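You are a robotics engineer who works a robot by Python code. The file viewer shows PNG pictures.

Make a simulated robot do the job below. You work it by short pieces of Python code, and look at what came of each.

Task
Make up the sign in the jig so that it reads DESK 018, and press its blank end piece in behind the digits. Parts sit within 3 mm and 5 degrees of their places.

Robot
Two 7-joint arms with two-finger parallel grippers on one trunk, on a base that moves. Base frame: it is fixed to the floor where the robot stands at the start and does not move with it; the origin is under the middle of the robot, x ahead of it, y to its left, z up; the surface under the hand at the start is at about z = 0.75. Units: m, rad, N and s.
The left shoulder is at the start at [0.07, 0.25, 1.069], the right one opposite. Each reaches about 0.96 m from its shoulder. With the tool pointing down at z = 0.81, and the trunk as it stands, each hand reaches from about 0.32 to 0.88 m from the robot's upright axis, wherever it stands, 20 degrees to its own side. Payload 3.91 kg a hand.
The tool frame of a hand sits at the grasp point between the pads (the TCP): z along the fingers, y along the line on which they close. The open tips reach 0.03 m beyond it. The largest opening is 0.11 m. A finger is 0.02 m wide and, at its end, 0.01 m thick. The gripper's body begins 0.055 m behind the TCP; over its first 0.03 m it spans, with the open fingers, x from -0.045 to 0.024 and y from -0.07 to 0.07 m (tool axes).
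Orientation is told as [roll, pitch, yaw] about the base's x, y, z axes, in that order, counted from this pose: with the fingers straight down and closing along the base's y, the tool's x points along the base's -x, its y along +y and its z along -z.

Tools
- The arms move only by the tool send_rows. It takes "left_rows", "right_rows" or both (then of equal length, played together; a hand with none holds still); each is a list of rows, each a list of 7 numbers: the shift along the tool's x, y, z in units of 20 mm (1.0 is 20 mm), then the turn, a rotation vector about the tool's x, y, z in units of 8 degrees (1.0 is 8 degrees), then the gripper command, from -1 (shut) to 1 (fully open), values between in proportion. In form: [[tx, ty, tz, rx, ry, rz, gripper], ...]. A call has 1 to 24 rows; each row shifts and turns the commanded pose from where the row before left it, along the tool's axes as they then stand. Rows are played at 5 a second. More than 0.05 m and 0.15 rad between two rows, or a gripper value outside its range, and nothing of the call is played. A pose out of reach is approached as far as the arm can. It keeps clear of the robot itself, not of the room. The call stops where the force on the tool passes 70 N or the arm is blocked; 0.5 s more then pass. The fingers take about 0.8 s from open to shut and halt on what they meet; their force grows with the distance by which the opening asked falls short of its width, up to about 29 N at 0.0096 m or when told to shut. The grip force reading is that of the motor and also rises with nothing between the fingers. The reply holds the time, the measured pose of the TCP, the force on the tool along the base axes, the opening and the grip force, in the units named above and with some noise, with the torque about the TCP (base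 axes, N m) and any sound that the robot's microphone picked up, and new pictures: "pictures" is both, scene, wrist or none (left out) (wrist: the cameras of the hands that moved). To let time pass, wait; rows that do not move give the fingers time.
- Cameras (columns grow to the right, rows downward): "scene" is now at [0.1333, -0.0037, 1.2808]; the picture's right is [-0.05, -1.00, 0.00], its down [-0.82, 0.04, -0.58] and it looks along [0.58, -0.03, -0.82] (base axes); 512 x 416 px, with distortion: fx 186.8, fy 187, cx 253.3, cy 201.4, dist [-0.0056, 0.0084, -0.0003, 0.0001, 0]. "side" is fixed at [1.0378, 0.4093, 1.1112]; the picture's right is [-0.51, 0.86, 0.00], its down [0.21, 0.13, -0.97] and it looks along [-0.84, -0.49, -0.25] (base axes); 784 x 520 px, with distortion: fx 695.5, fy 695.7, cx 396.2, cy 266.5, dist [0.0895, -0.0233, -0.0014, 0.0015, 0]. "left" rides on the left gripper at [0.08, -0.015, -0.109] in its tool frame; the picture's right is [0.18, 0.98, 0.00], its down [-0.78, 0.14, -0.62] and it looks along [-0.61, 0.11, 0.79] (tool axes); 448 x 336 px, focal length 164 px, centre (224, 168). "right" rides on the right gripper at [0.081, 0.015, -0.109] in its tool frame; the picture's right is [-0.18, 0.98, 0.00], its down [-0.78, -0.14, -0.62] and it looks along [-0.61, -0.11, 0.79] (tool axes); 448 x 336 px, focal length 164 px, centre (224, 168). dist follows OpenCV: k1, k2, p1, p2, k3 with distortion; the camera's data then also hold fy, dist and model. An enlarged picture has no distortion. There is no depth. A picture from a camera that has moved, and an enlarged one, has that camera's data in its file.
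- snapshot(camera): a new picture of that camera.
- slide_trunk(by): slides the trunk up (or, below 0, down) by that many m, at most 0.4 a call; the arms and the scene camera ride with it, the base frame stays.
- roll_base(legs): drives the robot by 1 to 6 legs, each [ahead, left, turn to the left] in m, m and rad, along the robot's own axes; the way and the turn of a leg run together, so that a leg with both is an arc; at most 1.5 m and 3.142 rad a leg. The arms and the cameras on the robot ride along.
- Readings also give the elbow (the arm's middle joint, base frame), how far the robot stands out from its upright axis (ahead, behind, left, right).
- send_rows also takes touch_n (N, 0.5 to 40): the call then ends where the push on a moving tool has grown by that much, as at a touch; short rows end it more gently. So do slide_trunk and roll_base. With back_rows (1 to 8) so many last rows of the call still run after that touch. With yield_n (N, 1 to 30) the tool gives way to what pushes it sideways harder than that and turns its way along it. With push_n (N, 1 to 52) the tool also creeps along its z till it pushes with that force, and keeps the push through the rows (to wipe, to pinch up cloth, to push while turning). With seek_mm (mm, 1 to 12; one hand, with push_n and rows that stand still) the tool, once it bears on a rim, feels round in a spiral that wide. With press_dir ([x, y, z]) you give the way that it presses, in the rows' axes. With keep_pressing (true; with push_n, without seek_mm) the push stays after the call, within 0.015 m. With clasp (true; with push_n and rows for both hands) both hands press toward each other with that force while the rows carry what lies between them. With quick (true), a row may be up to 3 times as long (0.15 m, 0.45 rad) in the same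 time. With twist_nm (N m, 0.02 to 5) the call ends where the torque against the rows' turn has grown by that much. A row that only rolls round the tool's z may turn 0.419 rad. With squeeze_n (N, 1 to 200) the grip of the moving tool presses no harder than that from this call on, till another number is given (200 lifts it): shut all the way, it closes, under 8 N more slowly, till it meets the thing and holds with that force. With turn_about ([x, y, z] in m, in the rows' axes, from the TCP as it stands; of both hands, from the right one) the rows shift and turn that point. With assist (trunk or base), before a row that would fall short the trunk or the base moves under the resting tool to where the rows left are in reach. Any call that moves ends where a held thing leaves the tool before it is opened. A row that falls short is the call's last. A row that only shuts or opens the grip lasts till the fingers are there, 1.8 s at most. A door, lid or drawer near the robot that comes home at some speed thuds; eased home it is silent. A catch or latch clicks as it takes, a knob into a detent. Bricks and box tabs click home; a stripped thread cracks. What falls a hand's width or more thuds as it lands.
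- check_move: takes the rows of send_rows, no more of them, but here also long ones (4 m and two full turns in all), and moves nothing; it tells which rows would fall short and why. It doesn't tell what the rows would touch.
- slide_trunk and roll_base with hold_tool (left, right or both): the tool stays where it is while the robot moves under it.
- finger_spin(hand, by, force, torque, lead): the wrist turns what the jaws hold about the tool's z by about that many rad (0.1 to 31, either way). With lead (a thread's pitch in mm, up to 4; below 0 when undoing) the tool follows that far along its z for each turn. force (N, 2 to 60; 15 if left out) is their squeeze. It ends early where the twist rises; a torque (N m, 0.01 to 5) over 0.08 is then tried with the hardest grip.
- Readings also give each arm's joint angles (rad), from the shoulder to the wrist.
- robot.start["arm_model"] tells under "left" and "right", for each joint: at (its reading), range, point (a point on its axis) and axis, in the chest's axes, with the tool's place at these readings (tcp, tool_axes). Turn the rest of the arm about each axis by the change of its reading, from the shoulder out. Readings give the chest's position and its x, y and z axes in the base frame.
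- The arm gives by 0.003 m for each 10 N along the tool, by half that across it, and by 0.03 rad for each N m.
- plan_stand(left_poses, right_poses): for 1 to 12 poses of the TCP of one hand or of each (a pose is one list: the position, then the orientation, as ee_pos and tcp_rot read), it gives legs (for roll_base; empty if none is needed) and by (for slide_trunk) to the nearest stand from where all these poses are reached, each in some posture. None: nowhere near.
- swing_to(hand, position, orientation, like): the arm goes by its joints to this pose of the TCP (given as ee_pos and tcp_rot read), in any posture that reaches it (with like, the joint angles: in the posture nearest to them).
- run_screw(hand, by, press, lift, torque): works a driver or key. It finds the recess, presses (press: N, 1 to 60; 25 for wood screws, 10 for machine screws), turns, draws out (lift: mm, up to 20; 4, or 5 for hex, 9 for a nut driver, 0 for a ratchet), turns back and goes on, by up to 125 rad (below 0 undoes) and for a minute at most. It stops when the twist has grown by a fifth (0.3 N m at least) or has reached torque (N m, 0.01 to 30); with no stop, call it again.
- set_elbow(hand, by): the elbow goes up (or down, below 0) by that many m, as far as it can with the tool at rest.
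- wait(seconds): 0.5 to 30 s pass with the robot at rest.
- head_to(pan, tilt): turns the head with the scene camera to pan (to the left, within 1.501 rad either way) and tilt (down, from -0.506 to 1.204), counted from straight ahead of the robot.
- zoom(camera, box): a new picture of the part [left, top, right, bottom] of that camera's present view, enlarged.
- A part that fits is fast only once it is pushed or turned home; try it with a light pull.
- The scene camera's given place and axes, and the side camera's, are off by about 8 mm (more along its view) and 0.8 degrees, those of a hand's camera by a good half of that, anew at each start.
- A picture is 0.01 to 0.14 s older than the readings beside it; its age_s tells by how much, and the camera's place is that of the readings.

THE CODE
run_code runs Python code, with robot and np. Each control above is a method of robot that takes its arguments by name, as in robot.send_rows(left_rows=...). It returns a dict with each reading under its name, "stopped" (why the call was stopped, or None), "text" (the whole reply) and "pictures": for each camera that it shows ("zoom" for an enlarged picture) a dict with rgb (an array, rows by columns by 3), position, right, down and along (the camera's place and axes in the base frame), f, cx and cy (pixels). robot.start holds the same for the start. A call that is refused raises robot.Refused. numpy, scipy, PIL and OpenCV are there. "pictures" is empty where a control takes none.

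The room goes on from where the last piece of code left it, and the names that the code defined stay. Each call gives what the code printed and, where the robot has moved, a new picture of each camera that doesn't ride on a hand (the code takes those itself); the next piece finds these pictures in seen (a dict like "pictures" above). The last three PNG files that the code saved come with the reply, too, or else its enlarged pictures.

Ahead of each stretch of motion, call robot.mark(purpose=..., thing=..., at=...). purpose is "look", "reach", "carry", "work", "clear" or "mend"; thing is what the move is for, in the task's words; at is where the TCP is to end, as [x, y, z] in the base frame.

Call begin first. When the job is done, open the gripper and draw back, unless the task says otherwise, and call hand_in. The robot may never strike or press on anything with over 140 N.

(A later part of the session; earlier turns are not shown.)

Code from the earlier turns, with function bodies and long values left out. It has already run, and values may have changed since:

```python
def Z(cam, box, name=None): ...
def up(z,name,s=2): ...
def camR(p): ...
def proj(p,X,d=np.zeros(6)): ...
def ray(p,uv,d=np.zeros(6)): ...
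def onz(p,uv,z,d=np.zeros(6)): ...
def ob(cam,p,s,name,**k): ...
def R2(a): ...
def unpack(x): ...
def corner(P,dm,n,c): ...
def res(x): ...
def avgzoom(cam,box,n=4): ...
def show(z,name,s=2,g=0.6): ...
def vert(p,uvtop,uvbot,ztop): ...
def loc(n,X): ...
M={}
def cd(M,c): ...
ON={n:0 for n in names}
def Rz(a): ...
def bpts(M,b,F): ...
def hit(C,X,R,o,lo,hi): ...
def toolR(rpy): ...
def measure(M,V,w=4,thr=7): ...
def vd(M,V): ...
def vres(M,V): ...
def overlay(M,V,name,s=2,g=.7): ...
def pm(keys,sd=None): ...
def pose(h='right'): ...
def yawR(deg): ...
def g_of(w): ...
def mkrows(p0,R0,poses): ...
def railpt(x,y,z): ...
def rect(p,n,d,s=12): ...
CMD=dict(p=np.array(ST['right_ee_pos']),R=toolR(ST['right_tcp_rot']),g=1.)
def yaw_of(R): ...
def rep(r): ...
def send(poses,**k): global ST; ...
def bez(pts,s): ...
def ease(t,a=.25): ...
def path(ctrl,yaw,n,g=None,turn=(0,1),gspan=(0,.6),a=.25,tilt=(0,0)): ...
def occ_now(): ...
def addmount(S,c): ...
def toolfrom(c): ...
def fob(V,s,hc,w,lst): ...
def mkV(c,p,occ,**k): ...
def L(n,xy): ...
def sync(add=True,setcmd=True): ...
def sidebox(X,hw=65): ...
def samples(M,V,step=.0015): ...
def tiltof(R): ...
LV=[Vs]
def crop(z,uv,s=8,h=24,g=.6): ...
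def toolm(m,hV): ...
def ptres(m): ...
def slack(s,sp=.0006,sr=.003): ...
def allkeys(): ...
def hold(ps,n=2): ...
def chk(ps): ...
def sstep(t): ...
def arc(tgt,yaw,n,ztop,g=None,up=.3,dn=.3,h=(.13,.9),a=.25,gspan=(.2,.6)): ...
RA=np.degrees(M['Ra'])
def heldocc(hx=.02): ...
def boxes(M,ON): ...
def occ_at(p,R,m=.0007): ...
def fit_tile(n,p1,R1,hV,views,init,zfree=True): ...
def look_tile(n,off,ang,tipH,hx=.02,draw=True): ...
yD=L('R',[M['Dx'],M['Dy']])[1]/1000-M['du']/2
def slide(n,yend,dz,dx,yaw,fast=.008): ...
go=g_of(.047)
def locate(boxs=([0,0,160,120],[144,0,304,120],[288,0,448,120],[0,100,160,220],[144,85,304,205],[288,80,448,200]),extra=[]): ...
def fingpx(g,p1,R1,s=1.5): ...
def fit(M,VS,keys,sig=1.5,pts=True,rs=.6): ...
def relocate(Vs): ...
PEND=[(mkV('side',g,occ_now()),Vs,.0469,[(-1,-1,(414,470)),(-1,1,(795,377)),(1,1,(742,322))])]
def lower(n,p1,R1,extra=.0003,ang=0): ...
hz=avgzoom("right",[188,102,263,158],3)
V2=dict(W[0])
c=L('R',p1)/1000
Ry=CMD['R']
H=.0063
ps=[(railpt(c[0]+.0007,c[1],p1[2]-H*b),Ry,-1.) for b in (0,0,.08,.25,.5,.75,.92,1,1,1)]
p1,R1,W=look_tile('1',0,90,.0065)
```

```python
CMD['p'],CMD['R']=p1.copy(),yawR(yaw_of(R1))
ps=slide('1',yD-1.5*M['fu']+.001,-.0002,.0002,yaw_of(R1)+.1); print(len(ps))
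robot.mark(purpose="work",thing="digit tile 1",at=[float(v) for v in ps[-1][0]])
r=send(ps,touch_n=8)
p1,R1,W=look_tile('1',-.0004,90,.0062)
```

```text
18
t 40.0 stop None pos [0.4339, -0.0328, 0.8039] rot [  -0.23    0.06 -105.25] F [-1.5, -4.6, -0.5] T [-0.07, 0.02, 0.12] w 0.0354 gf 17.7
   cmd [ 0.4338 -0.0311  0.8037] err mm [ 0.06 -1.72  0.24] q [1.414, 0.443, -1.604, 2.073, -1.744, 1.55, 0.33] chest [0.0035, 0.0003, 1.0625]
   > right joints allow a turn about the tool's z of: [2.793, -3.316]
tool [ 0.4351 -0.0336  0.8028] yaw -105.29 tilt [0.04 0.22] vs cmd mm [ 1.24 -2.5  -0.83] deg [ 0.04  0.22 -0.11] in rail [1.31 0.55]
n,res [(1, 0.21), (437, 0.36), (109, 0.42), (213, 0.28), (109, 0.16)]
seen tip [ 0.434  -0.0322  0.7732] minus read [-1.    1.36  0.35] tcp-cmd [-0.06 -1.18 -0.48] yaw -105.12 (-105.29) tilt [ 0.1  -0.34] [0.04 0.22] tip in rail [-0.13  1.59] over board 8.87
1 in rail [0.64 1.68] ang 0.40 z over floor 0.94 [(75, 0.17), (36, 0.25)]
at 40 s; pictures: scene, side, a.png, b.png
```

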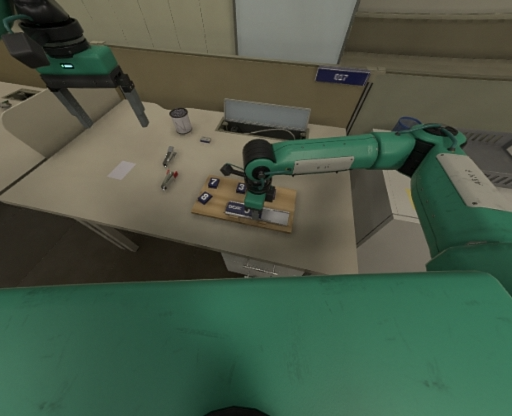

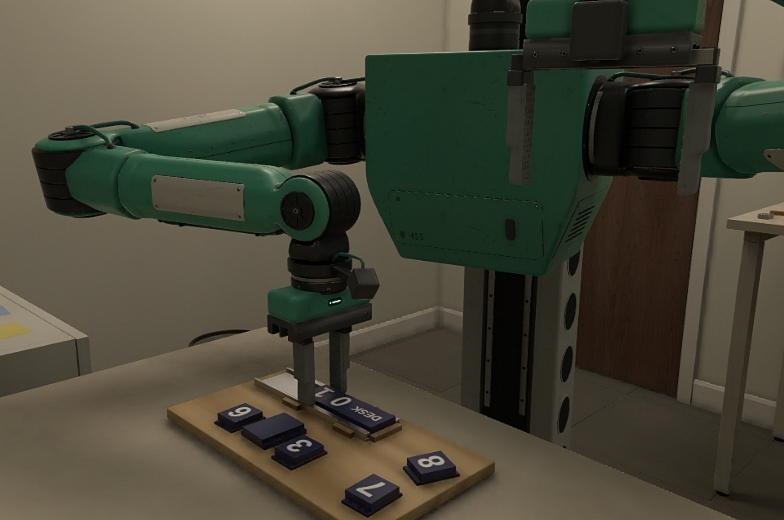

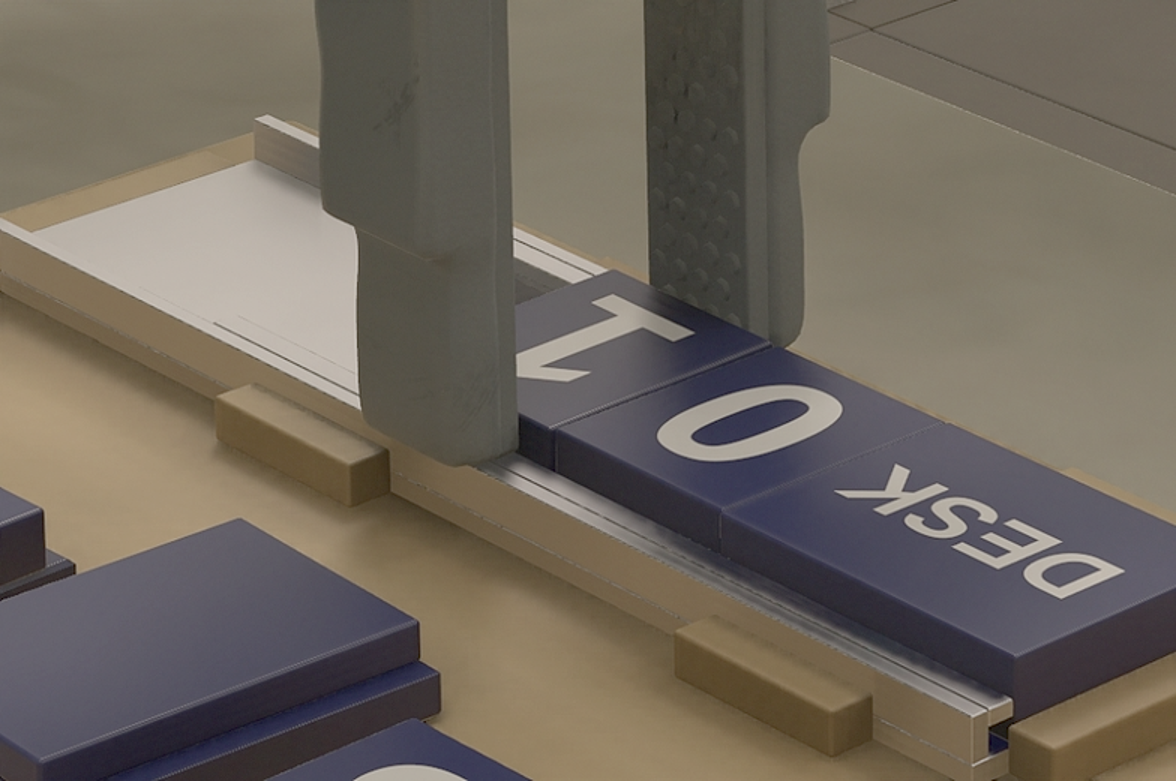

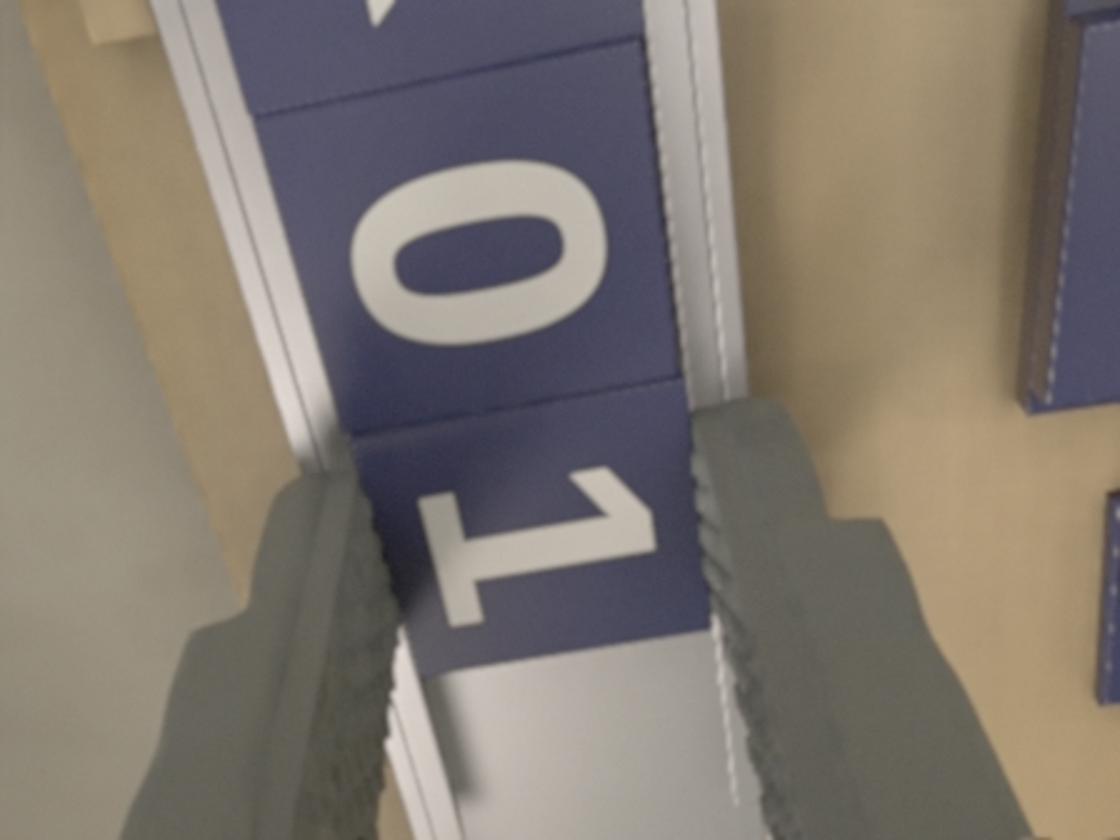

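```python
q=CMD['p'].copy(); Ry=CMD['R']; q=q-np.r_[R2(M['Ra'])@[0,.0005],0]
robot.mark(purpose="clear",thing="digit tile 1",at=[float(v) for v in q])
r=send([(q,Ry,go),(q,Ry,go),(q,Ry,go)])
assert r['right_grip_width']>.04
tgt=np.array([M['8x'],M['8y'],M['zb']+.011+.03+.002])
robot.mark(purpose="reach",thing="digit tile 8",at=[float(v) for v in tgt-[0,0,.006]])
ps=hold(arc(tgt,np.degrees(M['8a'])-90,15,.828,up=.33,dn=.4,h=(.1,.85)),1)
t=robot.check_move(right_rows=mkrows(CMD['p'],CMD['R'],ps))['text']; print(t); assert 'every row' in t
r=send(ps)
ON['1']=1; q=railpt(0,yD-1.5*M['fu'],0); M.update({'1rx':q[0],'1ry':q[1],'1ra':M['Ra'],'1rz':0.})
c=sync(setcmd=False); p1,R1,Vs=locate(); LV.append(Vs); print(L('8',p1+R1[:,2]*.03))
g=avgzoom("side",sidebox(p1-[0,0,.032]),1); show(g,'a.png',1.5); overlay(M,Vs[4],'b.png',2.5); fingpx(g,p1,R1)
gr=avgzoom("side",[250,350,410,456],1); overlay(M,mkV('side',gr,[]),'c.png',2)
```

```text
t 41.0 stop None pos [0.4357, -0.0318, 0.8033] rot [  -0.23    0.06 -105.25] F [-0.9, 0.5, -0.2] T [-0.02, -0.03, 0.0] w 0.0473 gf 0.0
   cmd [ 0.4337 -0.0316  0.8037] err mm [ 1.99 -0.23 -0.36] q [1.415, 0.442, -1.602, 2.072, -1.742, 1.55, 0.328] chest [0.0037, 0.001, 1.0625]
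   > right joints allow a turn about the tool's z of: [2.793, -3.316]
every row is in reach
t 44.3 stop None pos [0.5031, 0.1407, 0.8068] rot [  -0.17    0.   -126.39] F [0.5, -0.2, -1.0] T [0.04, 0.03, -0.01] w 0.0473 gf 0.0
   cmd [0.5016 0.1403 0.8073] err mm [ 1.5   0.41 -0.51] q [1.422, 0.002, -1.569, 1.534, -1.721, 1.562, 0.599] chest [0.0041, 0.002, 1.0633]
   > right joints allow a turn about the tool's z of: [2.618, -3.491]
tool [0.5029 0.1398 0.807 ] yaw -126.42 tilt [0.09 0.19] vs cmd mm [ 1.25 -0.51 -0.27] deg [0.09 0.19 0.3 ] in rail [ 21.95 185.55]
n,res [(39, 0.09), (48, 0.18), (137, 0.14), (36, 0.21)]
seen tip [0.5021 0.1412 0.7782] minus read [-0.63  1.35  1.15] tcp-cmd [0.65 0.85 0.88] yaw -126.47 (-126.42) tilt [0.08 0.25] [0.09 0.19] tip in rail [ 20.89 186.71] over board 13.88
[-0.1133  1.0227]
[array([761.1, 304.1]), array([342. , 395.6]), array([847.8, 388.9]), array([419.9, 485.3])]
at 44 s; pictures: scene, side, a.png, b.png, c.png
```

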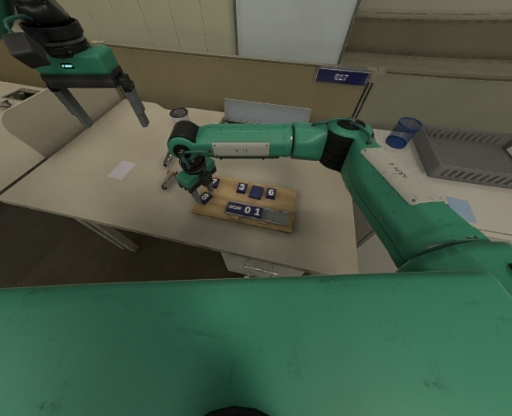

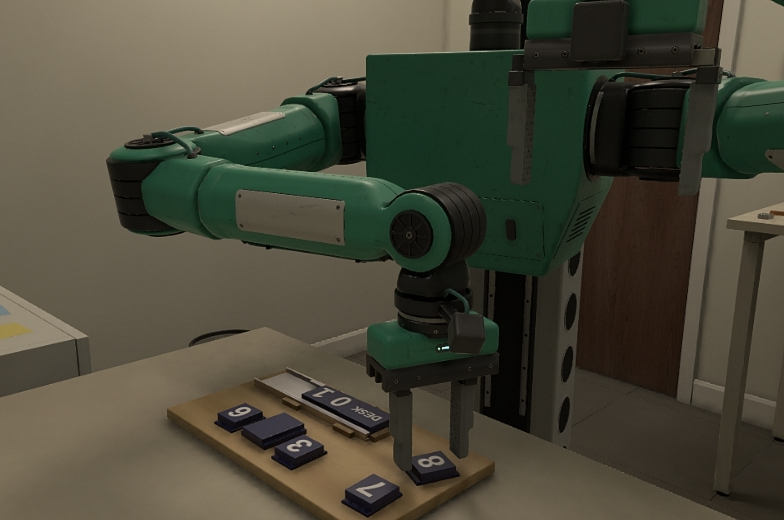

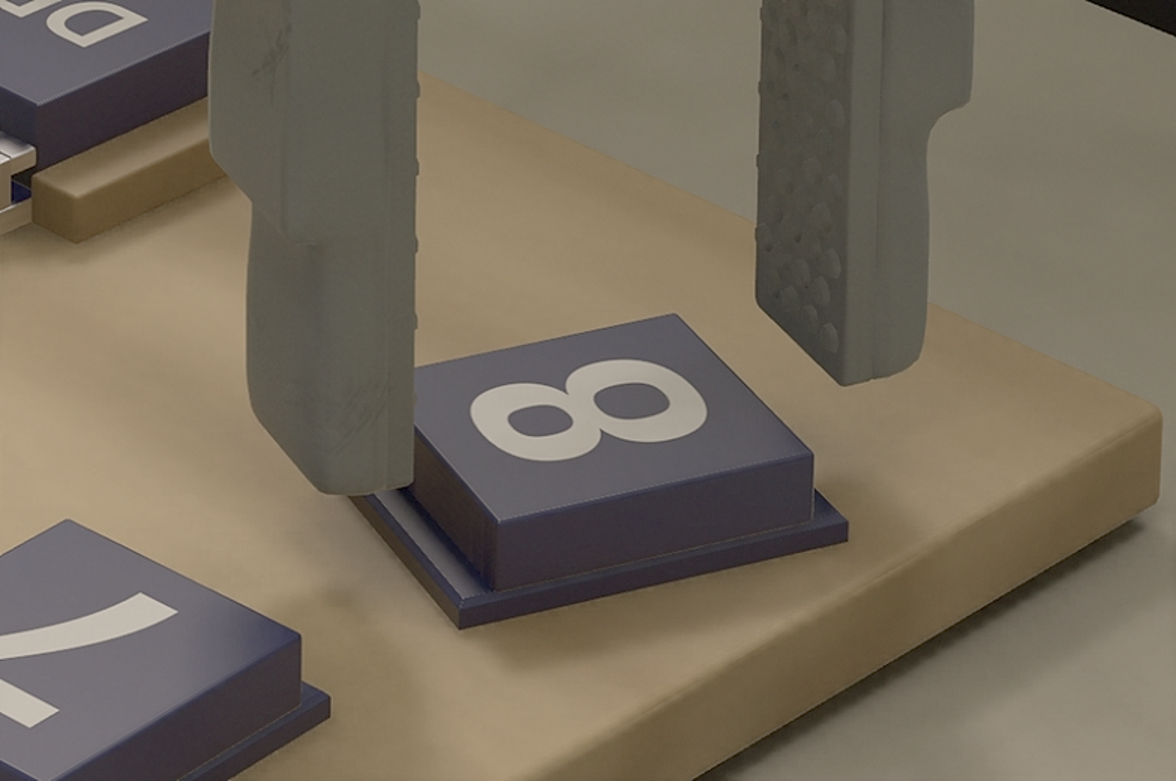

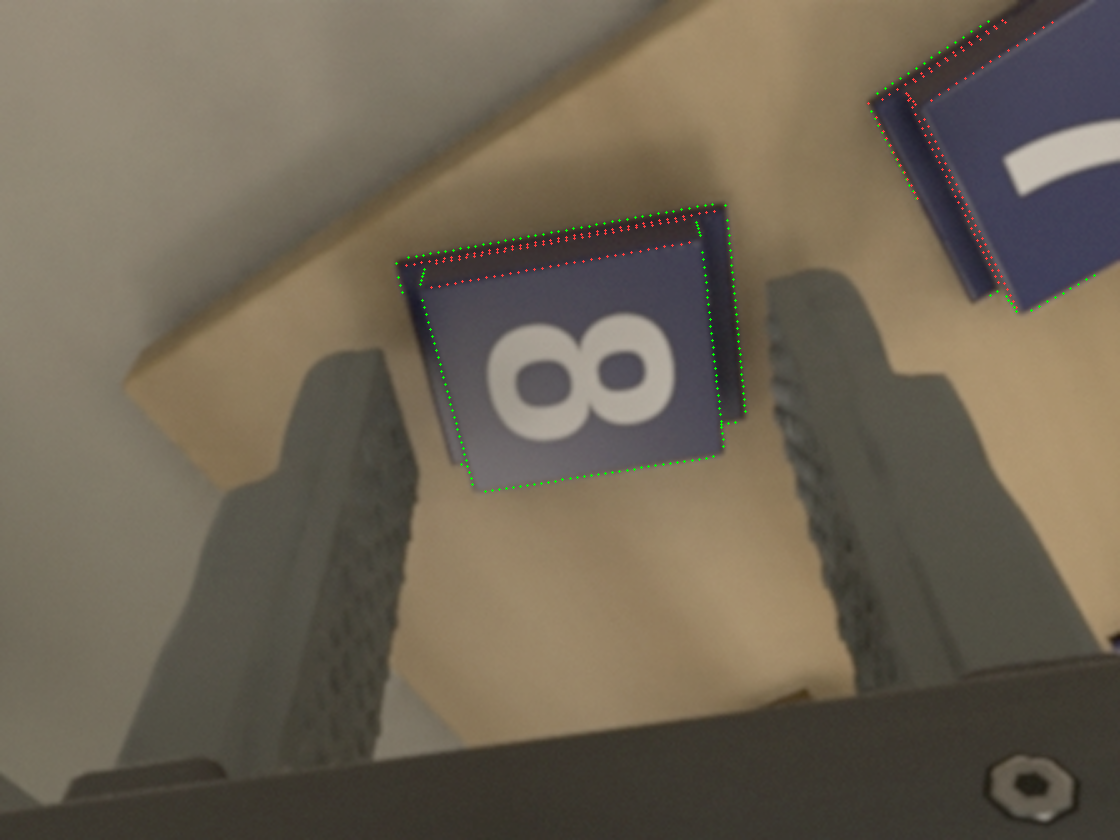

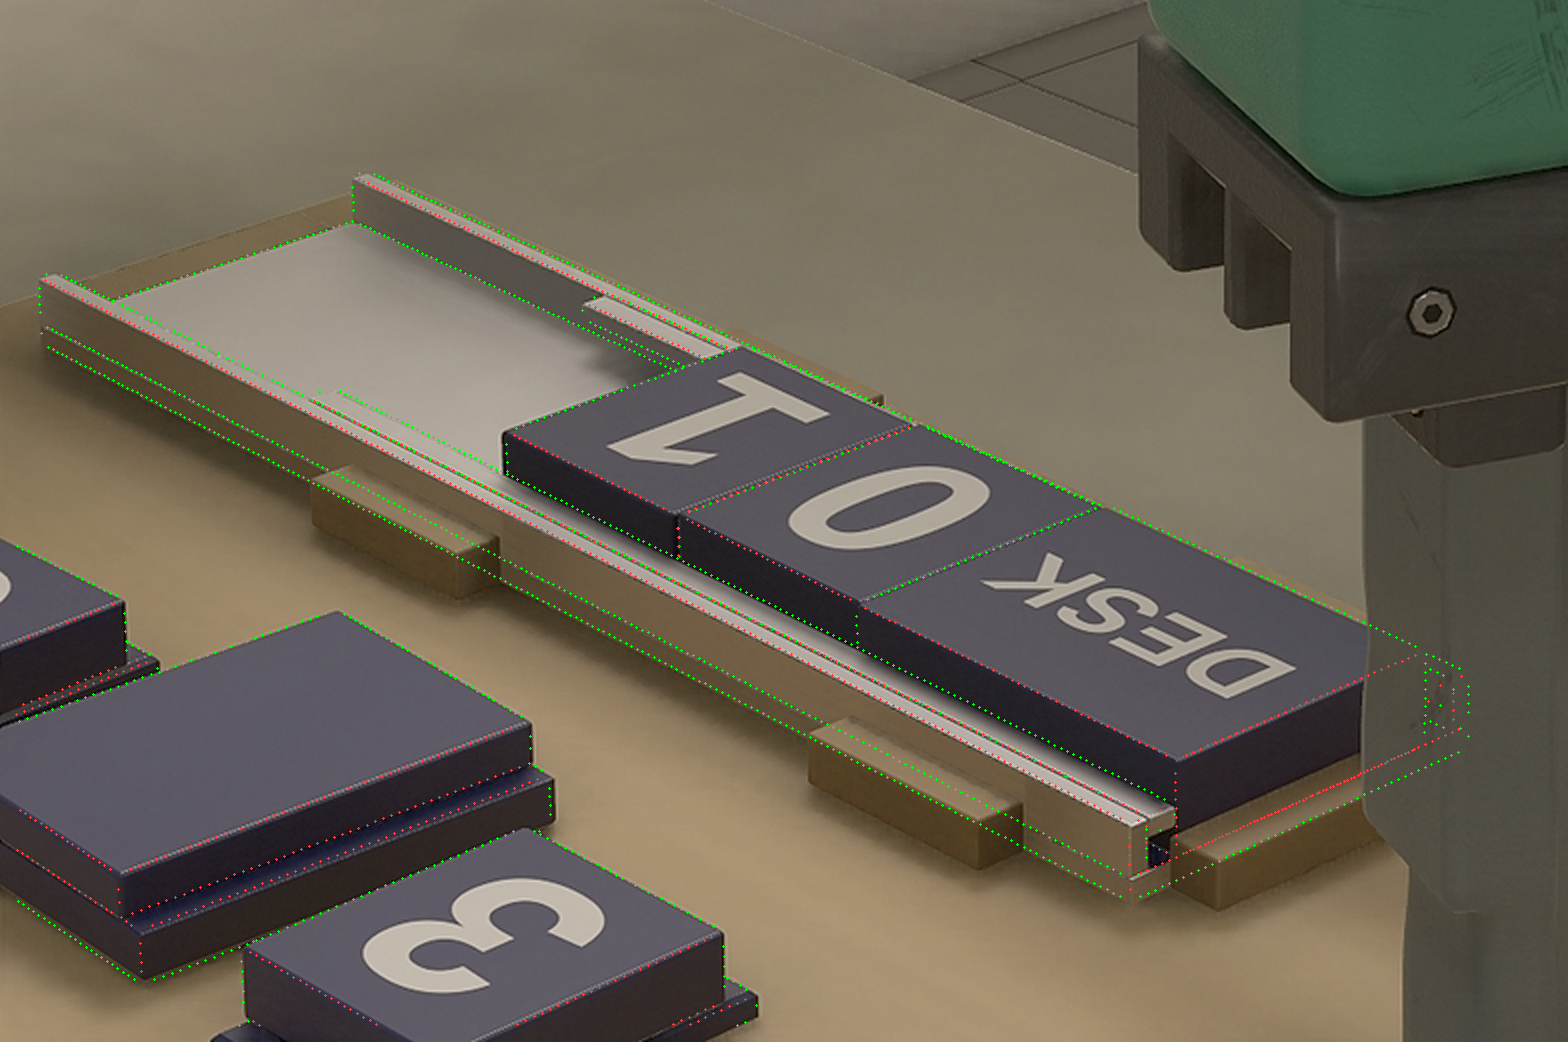

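```python
PEND.append((mkV('side',g,occ_now()),Vs,.0473,[(-1,-1,(756,302)),(1,-1,(843,389)),(1,1,(414,486))]))
CMD['p'],CMD['R']=p1.copy(),yawR(yaw_of(R1))
tgt=np.array([M['8x'],M['8y'],p1[2]-.0066])
ps=hold(path([tgt],np.degrees(M['8a'])-90,4,g_of(.042),gspan=(.3,1)),1); ps.append((ps[-1][0],ps[-1][1],-1.))
r=send(ps,squeeze_n=20)
c=sync(setcmd=False); p1,R1,Vs=locate(); d=L('8',p1+R1[:,2]*.03); print(d)
g=avgzoom("side",sidebox(p1-[0,0,.032]),1); show(g,'a.png',1.5); fingpx(g,p1,R1); overlay(M,Vs[4],'b.png',2.5)
```

```text
t 46.4 stop None pos [0.5034, 0.1399, 0.8011] rot [  -0.17    0.17 -126.8 ] F [0.0, 0.6, -0.4] T [-0.03, 0.0, 0.01] w 0.0352 gf 17.8
   cmd [0.5016 0.1403 0.8016] err mm [ 1.8  -0.39 -0.49] q [1.414, 0.003, -1.578, 1.536, -1.73, 1.553, 0.606] chest [0.0041, 0.002, 1.0633]
   > right joints allow a turn about the tool's z of: [2.618, -3.491]
tool [0.5018 0.1393 0.8004] yaw -126.76 tilt [0.24 0.04] vs cmd mm [ 0.22 -1.03 -1.2 ] deg [ 0.24  0.04 -0.04] in rail [ 21.09 184.78]
n,res [(29, 0.09), (46, 0.13), (87, 0.13), (40, 0.11)]
seen tip [0.5023 0.1408 0.7711] minus read [0.46 1.37 0.69] tcp-cmd [ 0.63  0.38 -0.51] yaw -126.92 (-126.76) tilt [ 0.16 -0.06] [0.24 0.04] tip in rail [ 21.13 186.34] over board 6.78
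[0.2493 0.7626]
[array([714.5, 315. ]), array([399.8, 382.3]), array([798.5, 401.3]), array([477.2, 472.4])]
at 46 s; pictures: scene, side, a.png, b.png
```

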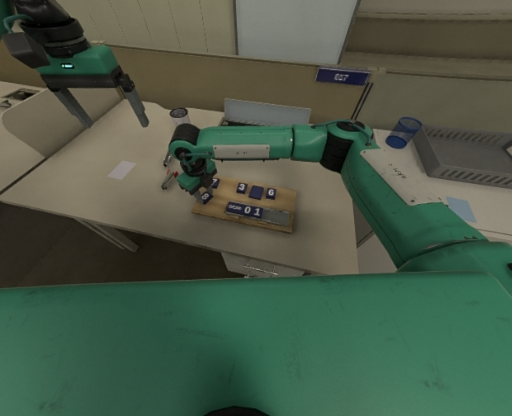

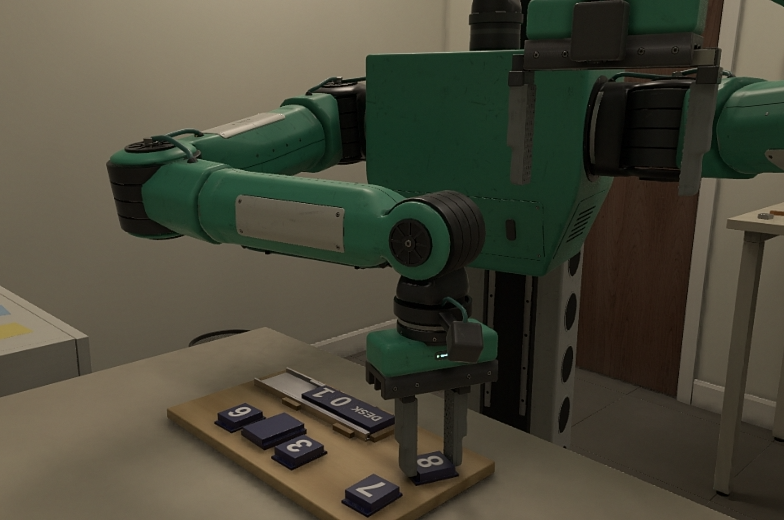

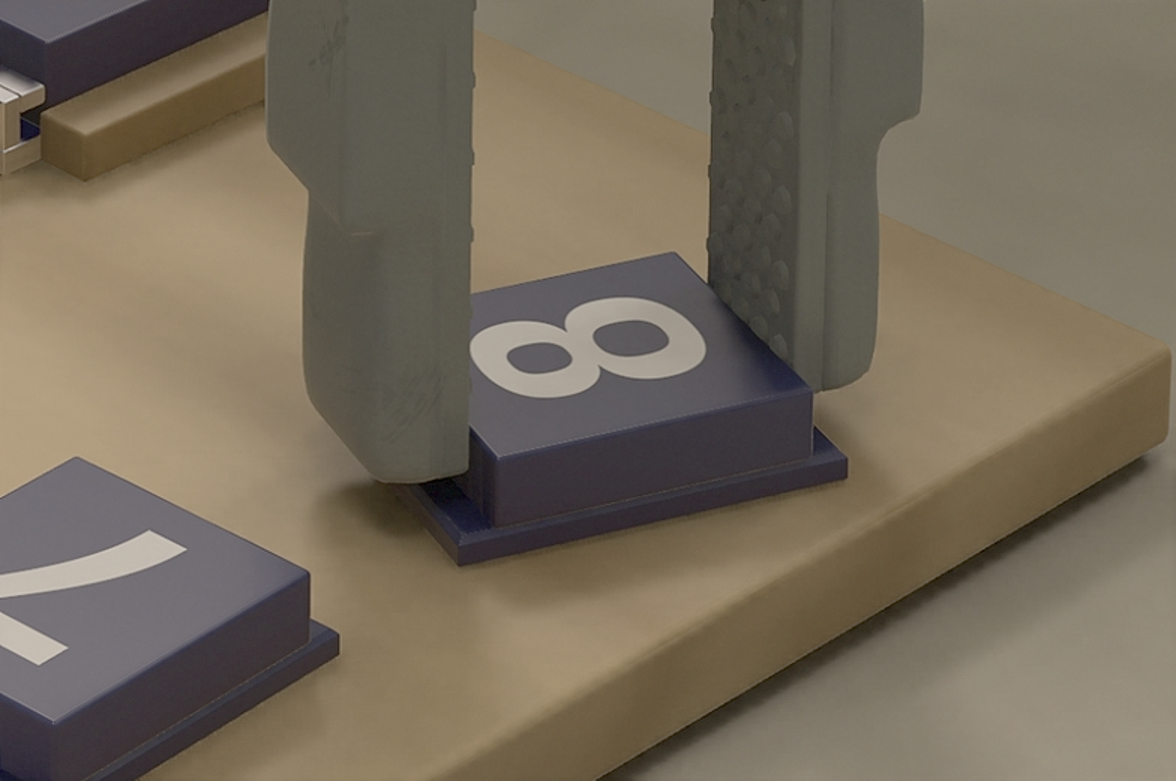

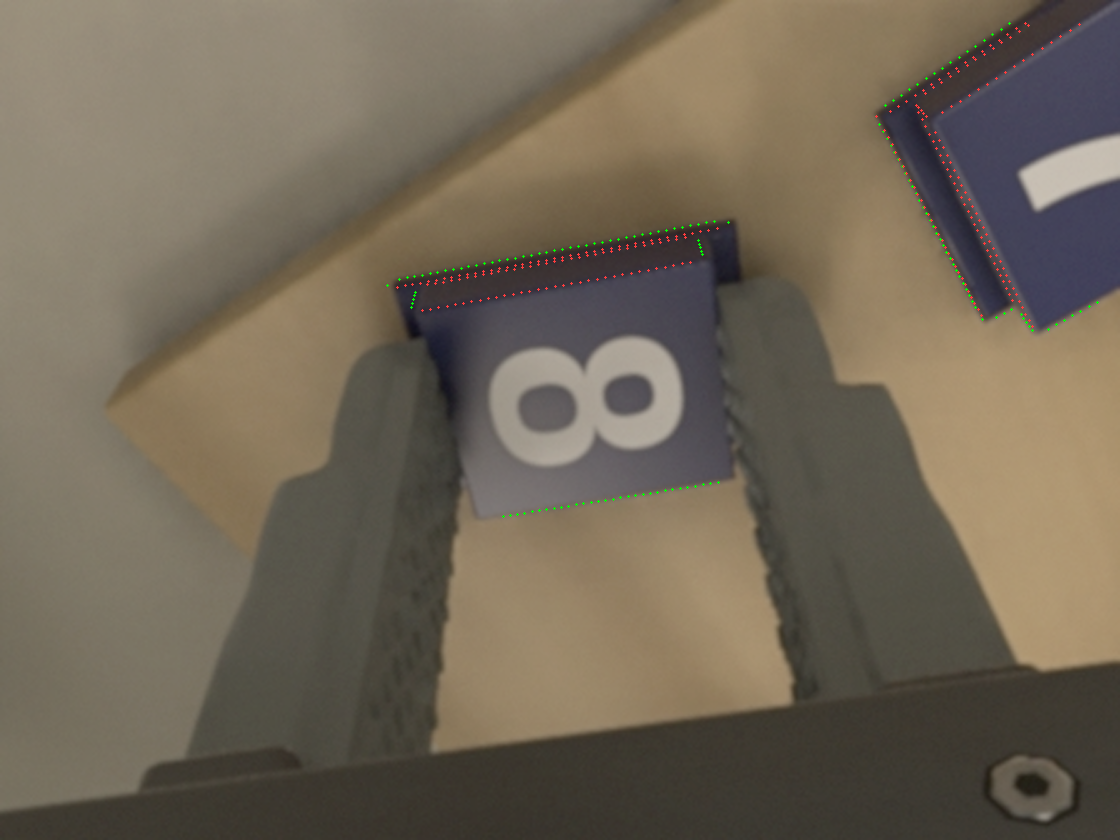

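```python
CMD['p'],CMD['R']=p1.copy(),yawR(yaw_of(R1)+.1)
robot.mark(purpose="carry",thing="digit tile 8",at=[float(v) for v in railpt(0,-.070,.803)])
ps=hold(arc(railpt(0,-.070,.812),RA-90,19,.833,up=.27,dn=.3,h=(.08,.86)),2); chk(ps)
r=send(ps); ON['8']=None
p1,R1,W=look_tile('8',-.0004,90,.0067,draw=False)
for V,nm,s in zip(W,'ab',(2.5,1.5)): V2=dict(V); V2['only']=None; overlay(M,V2,nm+'.png',s)
```

```text
rows 21 max step 0.02313258449057641 0.03427809198371547
   [0.  0.  3.2] [ 86.7 242.1  -7.7] -126.8 -1.0
   [-0.2 -0.7 10.8] [ 86.4 241.4  -0.1] -126.8 -1.0
   [-2.3 -6.4 20. ] [ 84.4 235.6   9.1] -126.2 -1.0
   [ -6.5 -18.1  27.9] [ 80.2 224.   17. ] -125.2 -1.0
   [-12.7 -35.6  31.9] [ 73.9 206.5  20.9] -123.6 -1.0
   [ -84.8 -236.8   27.4] [ 1.9  5.3 16.5] -105.5 -1.0
   [ -86.5 -241.7   22.2] [ 0.1  0.3 11.3] -105.0 -1.0
   [ -86.7 -242.1   16.9] [0.  0.  5.9] -105.0 -1.0
   [ -86.7 -242.1   12.6] [0.  0.  1.7] -105.0 -1.0
   [ -86.7 -242.1   10.9] [0. 0. 0.] -105.0 -1.0
   [ -86.7 -242.1   10.9] [0. 0. 0.] -105.0 -1.0
   [ -86.7 -242.1   10.9] [0. 0. 0.] -105.0 -1.0
t 50.7 stop None pos [0.4155, -0.1025, 0.8107] rot [  -0.23    0.06 -105.14] F [0.1, 1.1, -1.1] T [-0.06, -0.01, 0.02] w 0.0352 gf 17.2
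   cmd [ 0.4156 -0.1014  0.812 ] err mm [-0.06 -1.1  -1.3 ] q [1.424, 0.641, -1.6, 2.229, -1.737, 1.546, 0.284] chest [0.004, 0.0006, 1.063]
   > right joints allow a turn about the tool's z of: [2.793, -3.316]
tool [ 0.4149 -0.1026  0.8108] yaw -105.10 tilt [0.12 0.13] vs cmd mm [-0.64 -1.19 -1.21] deg [ 0.12  0.13 -0.11] in rail [ -0.31 -71.31]
n,res [(486, 0.4), (123, 0.15), (138, 0.35), (27, 0.09)]
seen tip [ 0.414  -0.1007  0.7815] minus read [-0.87  1.77  0.71] tcp-cmd [-1.73  0.71 -0.5 ] yaw -105.07 (-105.10) tilt [-0.1 -0.3] [0.12 0.13] tip in rail [ -1.69 -69.78] over board 17.18
8 in rail [ -0.78 -70.48] ang 0.31 z over floor 7.71 [(120, 0.53), (162, 0.41)]
at 51 s; pictures: scene, side, a.png, b.png
```

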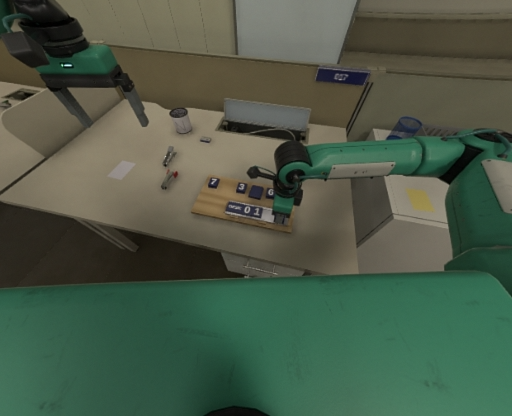

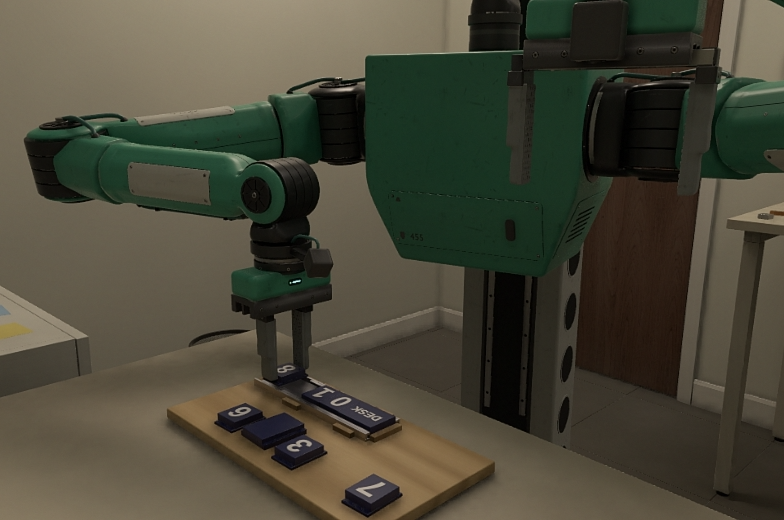

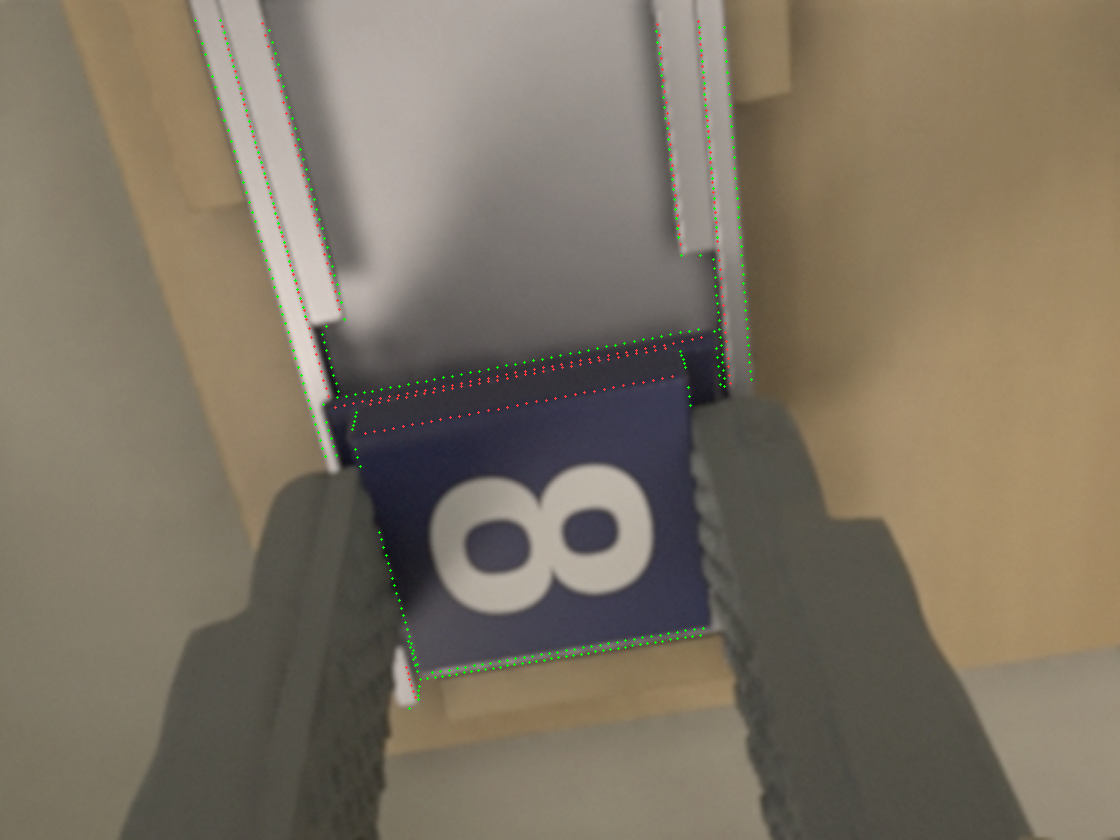

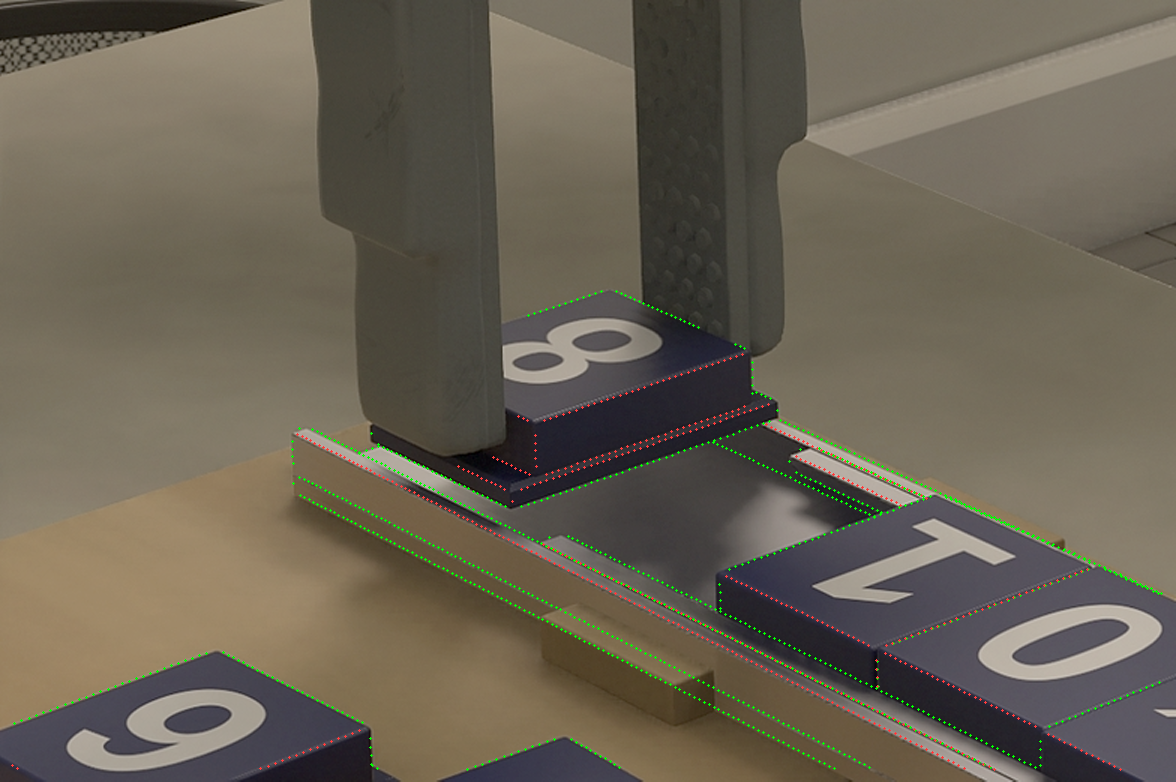

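```python
CMD['p'],CMD['R']=p1.copy(),yawR(yaw_of(R1))
c=L('R',p1)/1000; Ry=yawR(yaw_of(R1)-.1); H=.0079
ps=[(railpt(c[0]+.0012,c[1],p1[2]-H*b),Ry,-1.) for b in (0,.03,.1,.25,.48,.72,.9,1,1,1)]
r=send(ps,touch_n=4)
p1,R1,W=look_tile('8',-.0005,90,.0067)
```

```text
t 52.4 stop stopped in row 6 (right hand): the force on the tool changed by as much as was asked; the commanded pose now lies on the row's line, as far along as the tool got pos [0.4158, -0.102, 0.8095] rot [  -0.23    0.06 -105.14] F [-0.1, 0.0, 0.1] T [0.01, -0.02, -0.01] w 0.0352 gf 17.9
   cmd [ 0.415  -0.101   0.8036] err mm [ 0.81 -1.    5.9 ] q [1.421, 0.644, -1.6, 2.225, -1.74, 1.545, 0.276] chest [0.004, 0.0006, 1.063]
   > right joints allow a turn about the tool's z of: [2.793, -3.316]
   > stopped in row 6 (right hand): the force on the tool changed by as much as was asked; the commanded pose now lies on the row's line, as far along as the tool got
tool [ 0.416  -0.1028  0.8087] yaw -105.17 tilt [0.19 0.18] vs cmd mm [ 0.21 -0.77 -0.81] deg [ 0.07 -0.02 -0.03] in rail [  0.79 -71.2 ]
n,res [(483, 0.42), (119, 0.16), (134, 0.4), (26, 0.11)]
seen tip [ 0.4158 -0.1026  0.7796] minus read [-0.08  0.1   0.91] tcp-cmd [-0.09 -0.46  0.1 ] yaw -105.02 (-105.17) tilt [-0.2  -0.25] [0.19 0.18] tip in rail [  0.57 -71.06] over board 15.29
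8 in rail [  0.82 -72.71] ang -3.29 z over floor 5.80 [(67, 0.82), (104, 0.24)]
at 52 s; pictures: scene, side, a.png, b.png
```

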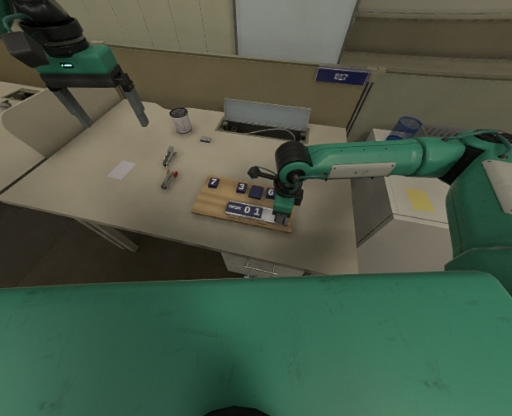

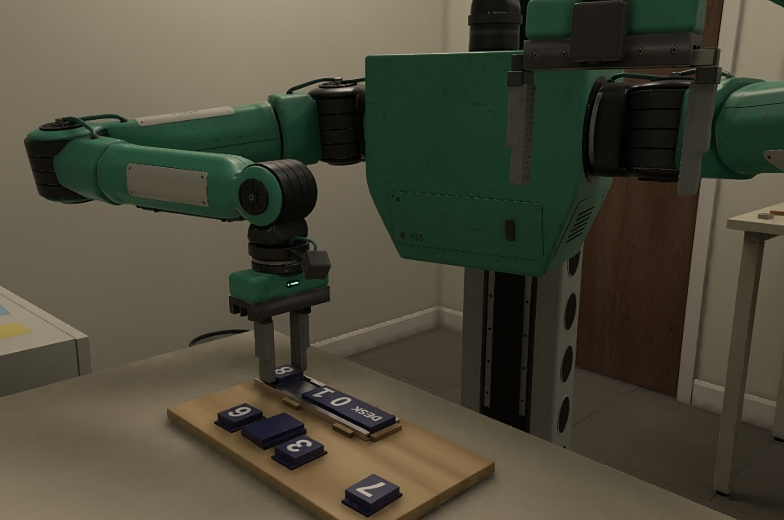

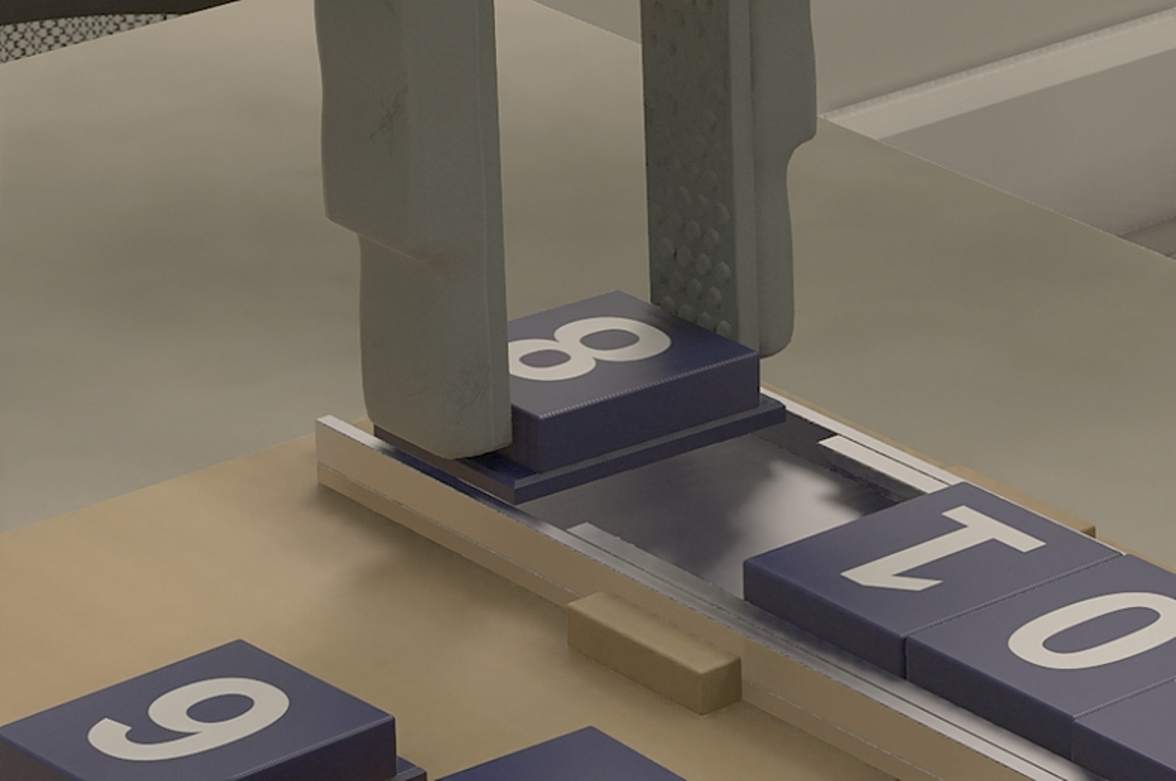

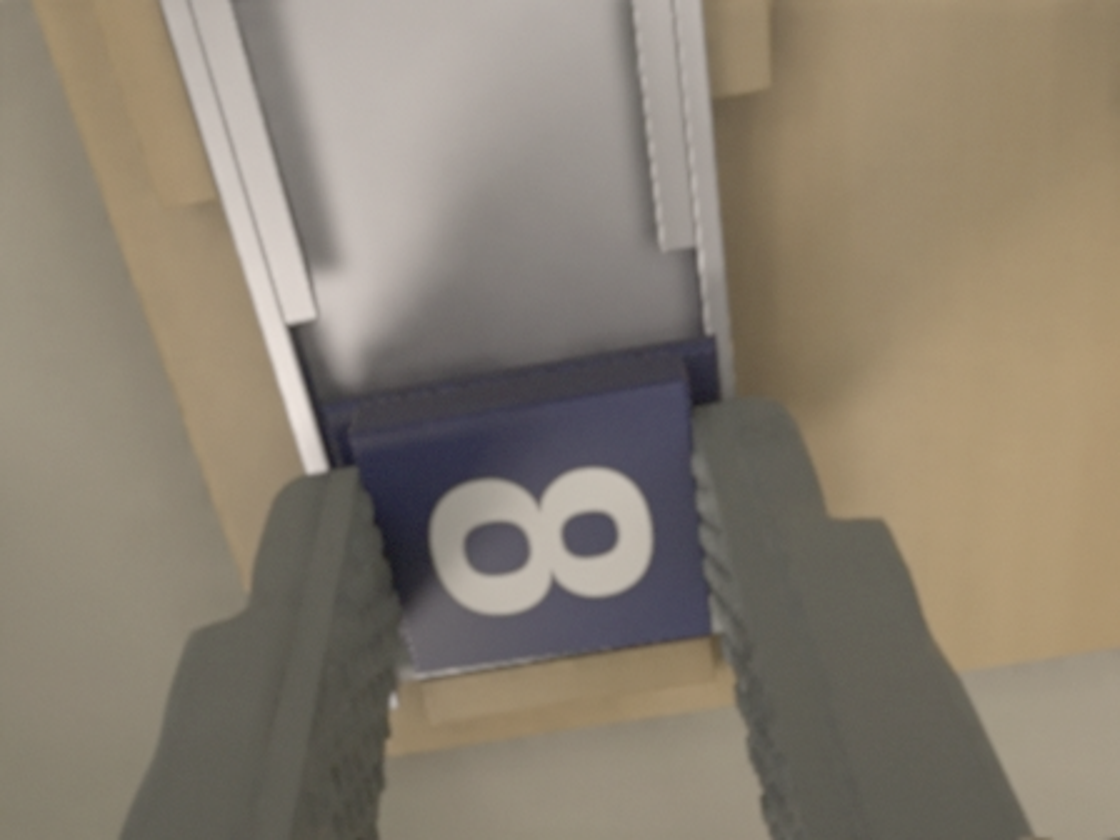

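```python
hz=avgzoom("right",[188,102,263,158],3); show(hz,'a.png',3.5,.55)
```

```text
at 52 s; pictures: a.png
```

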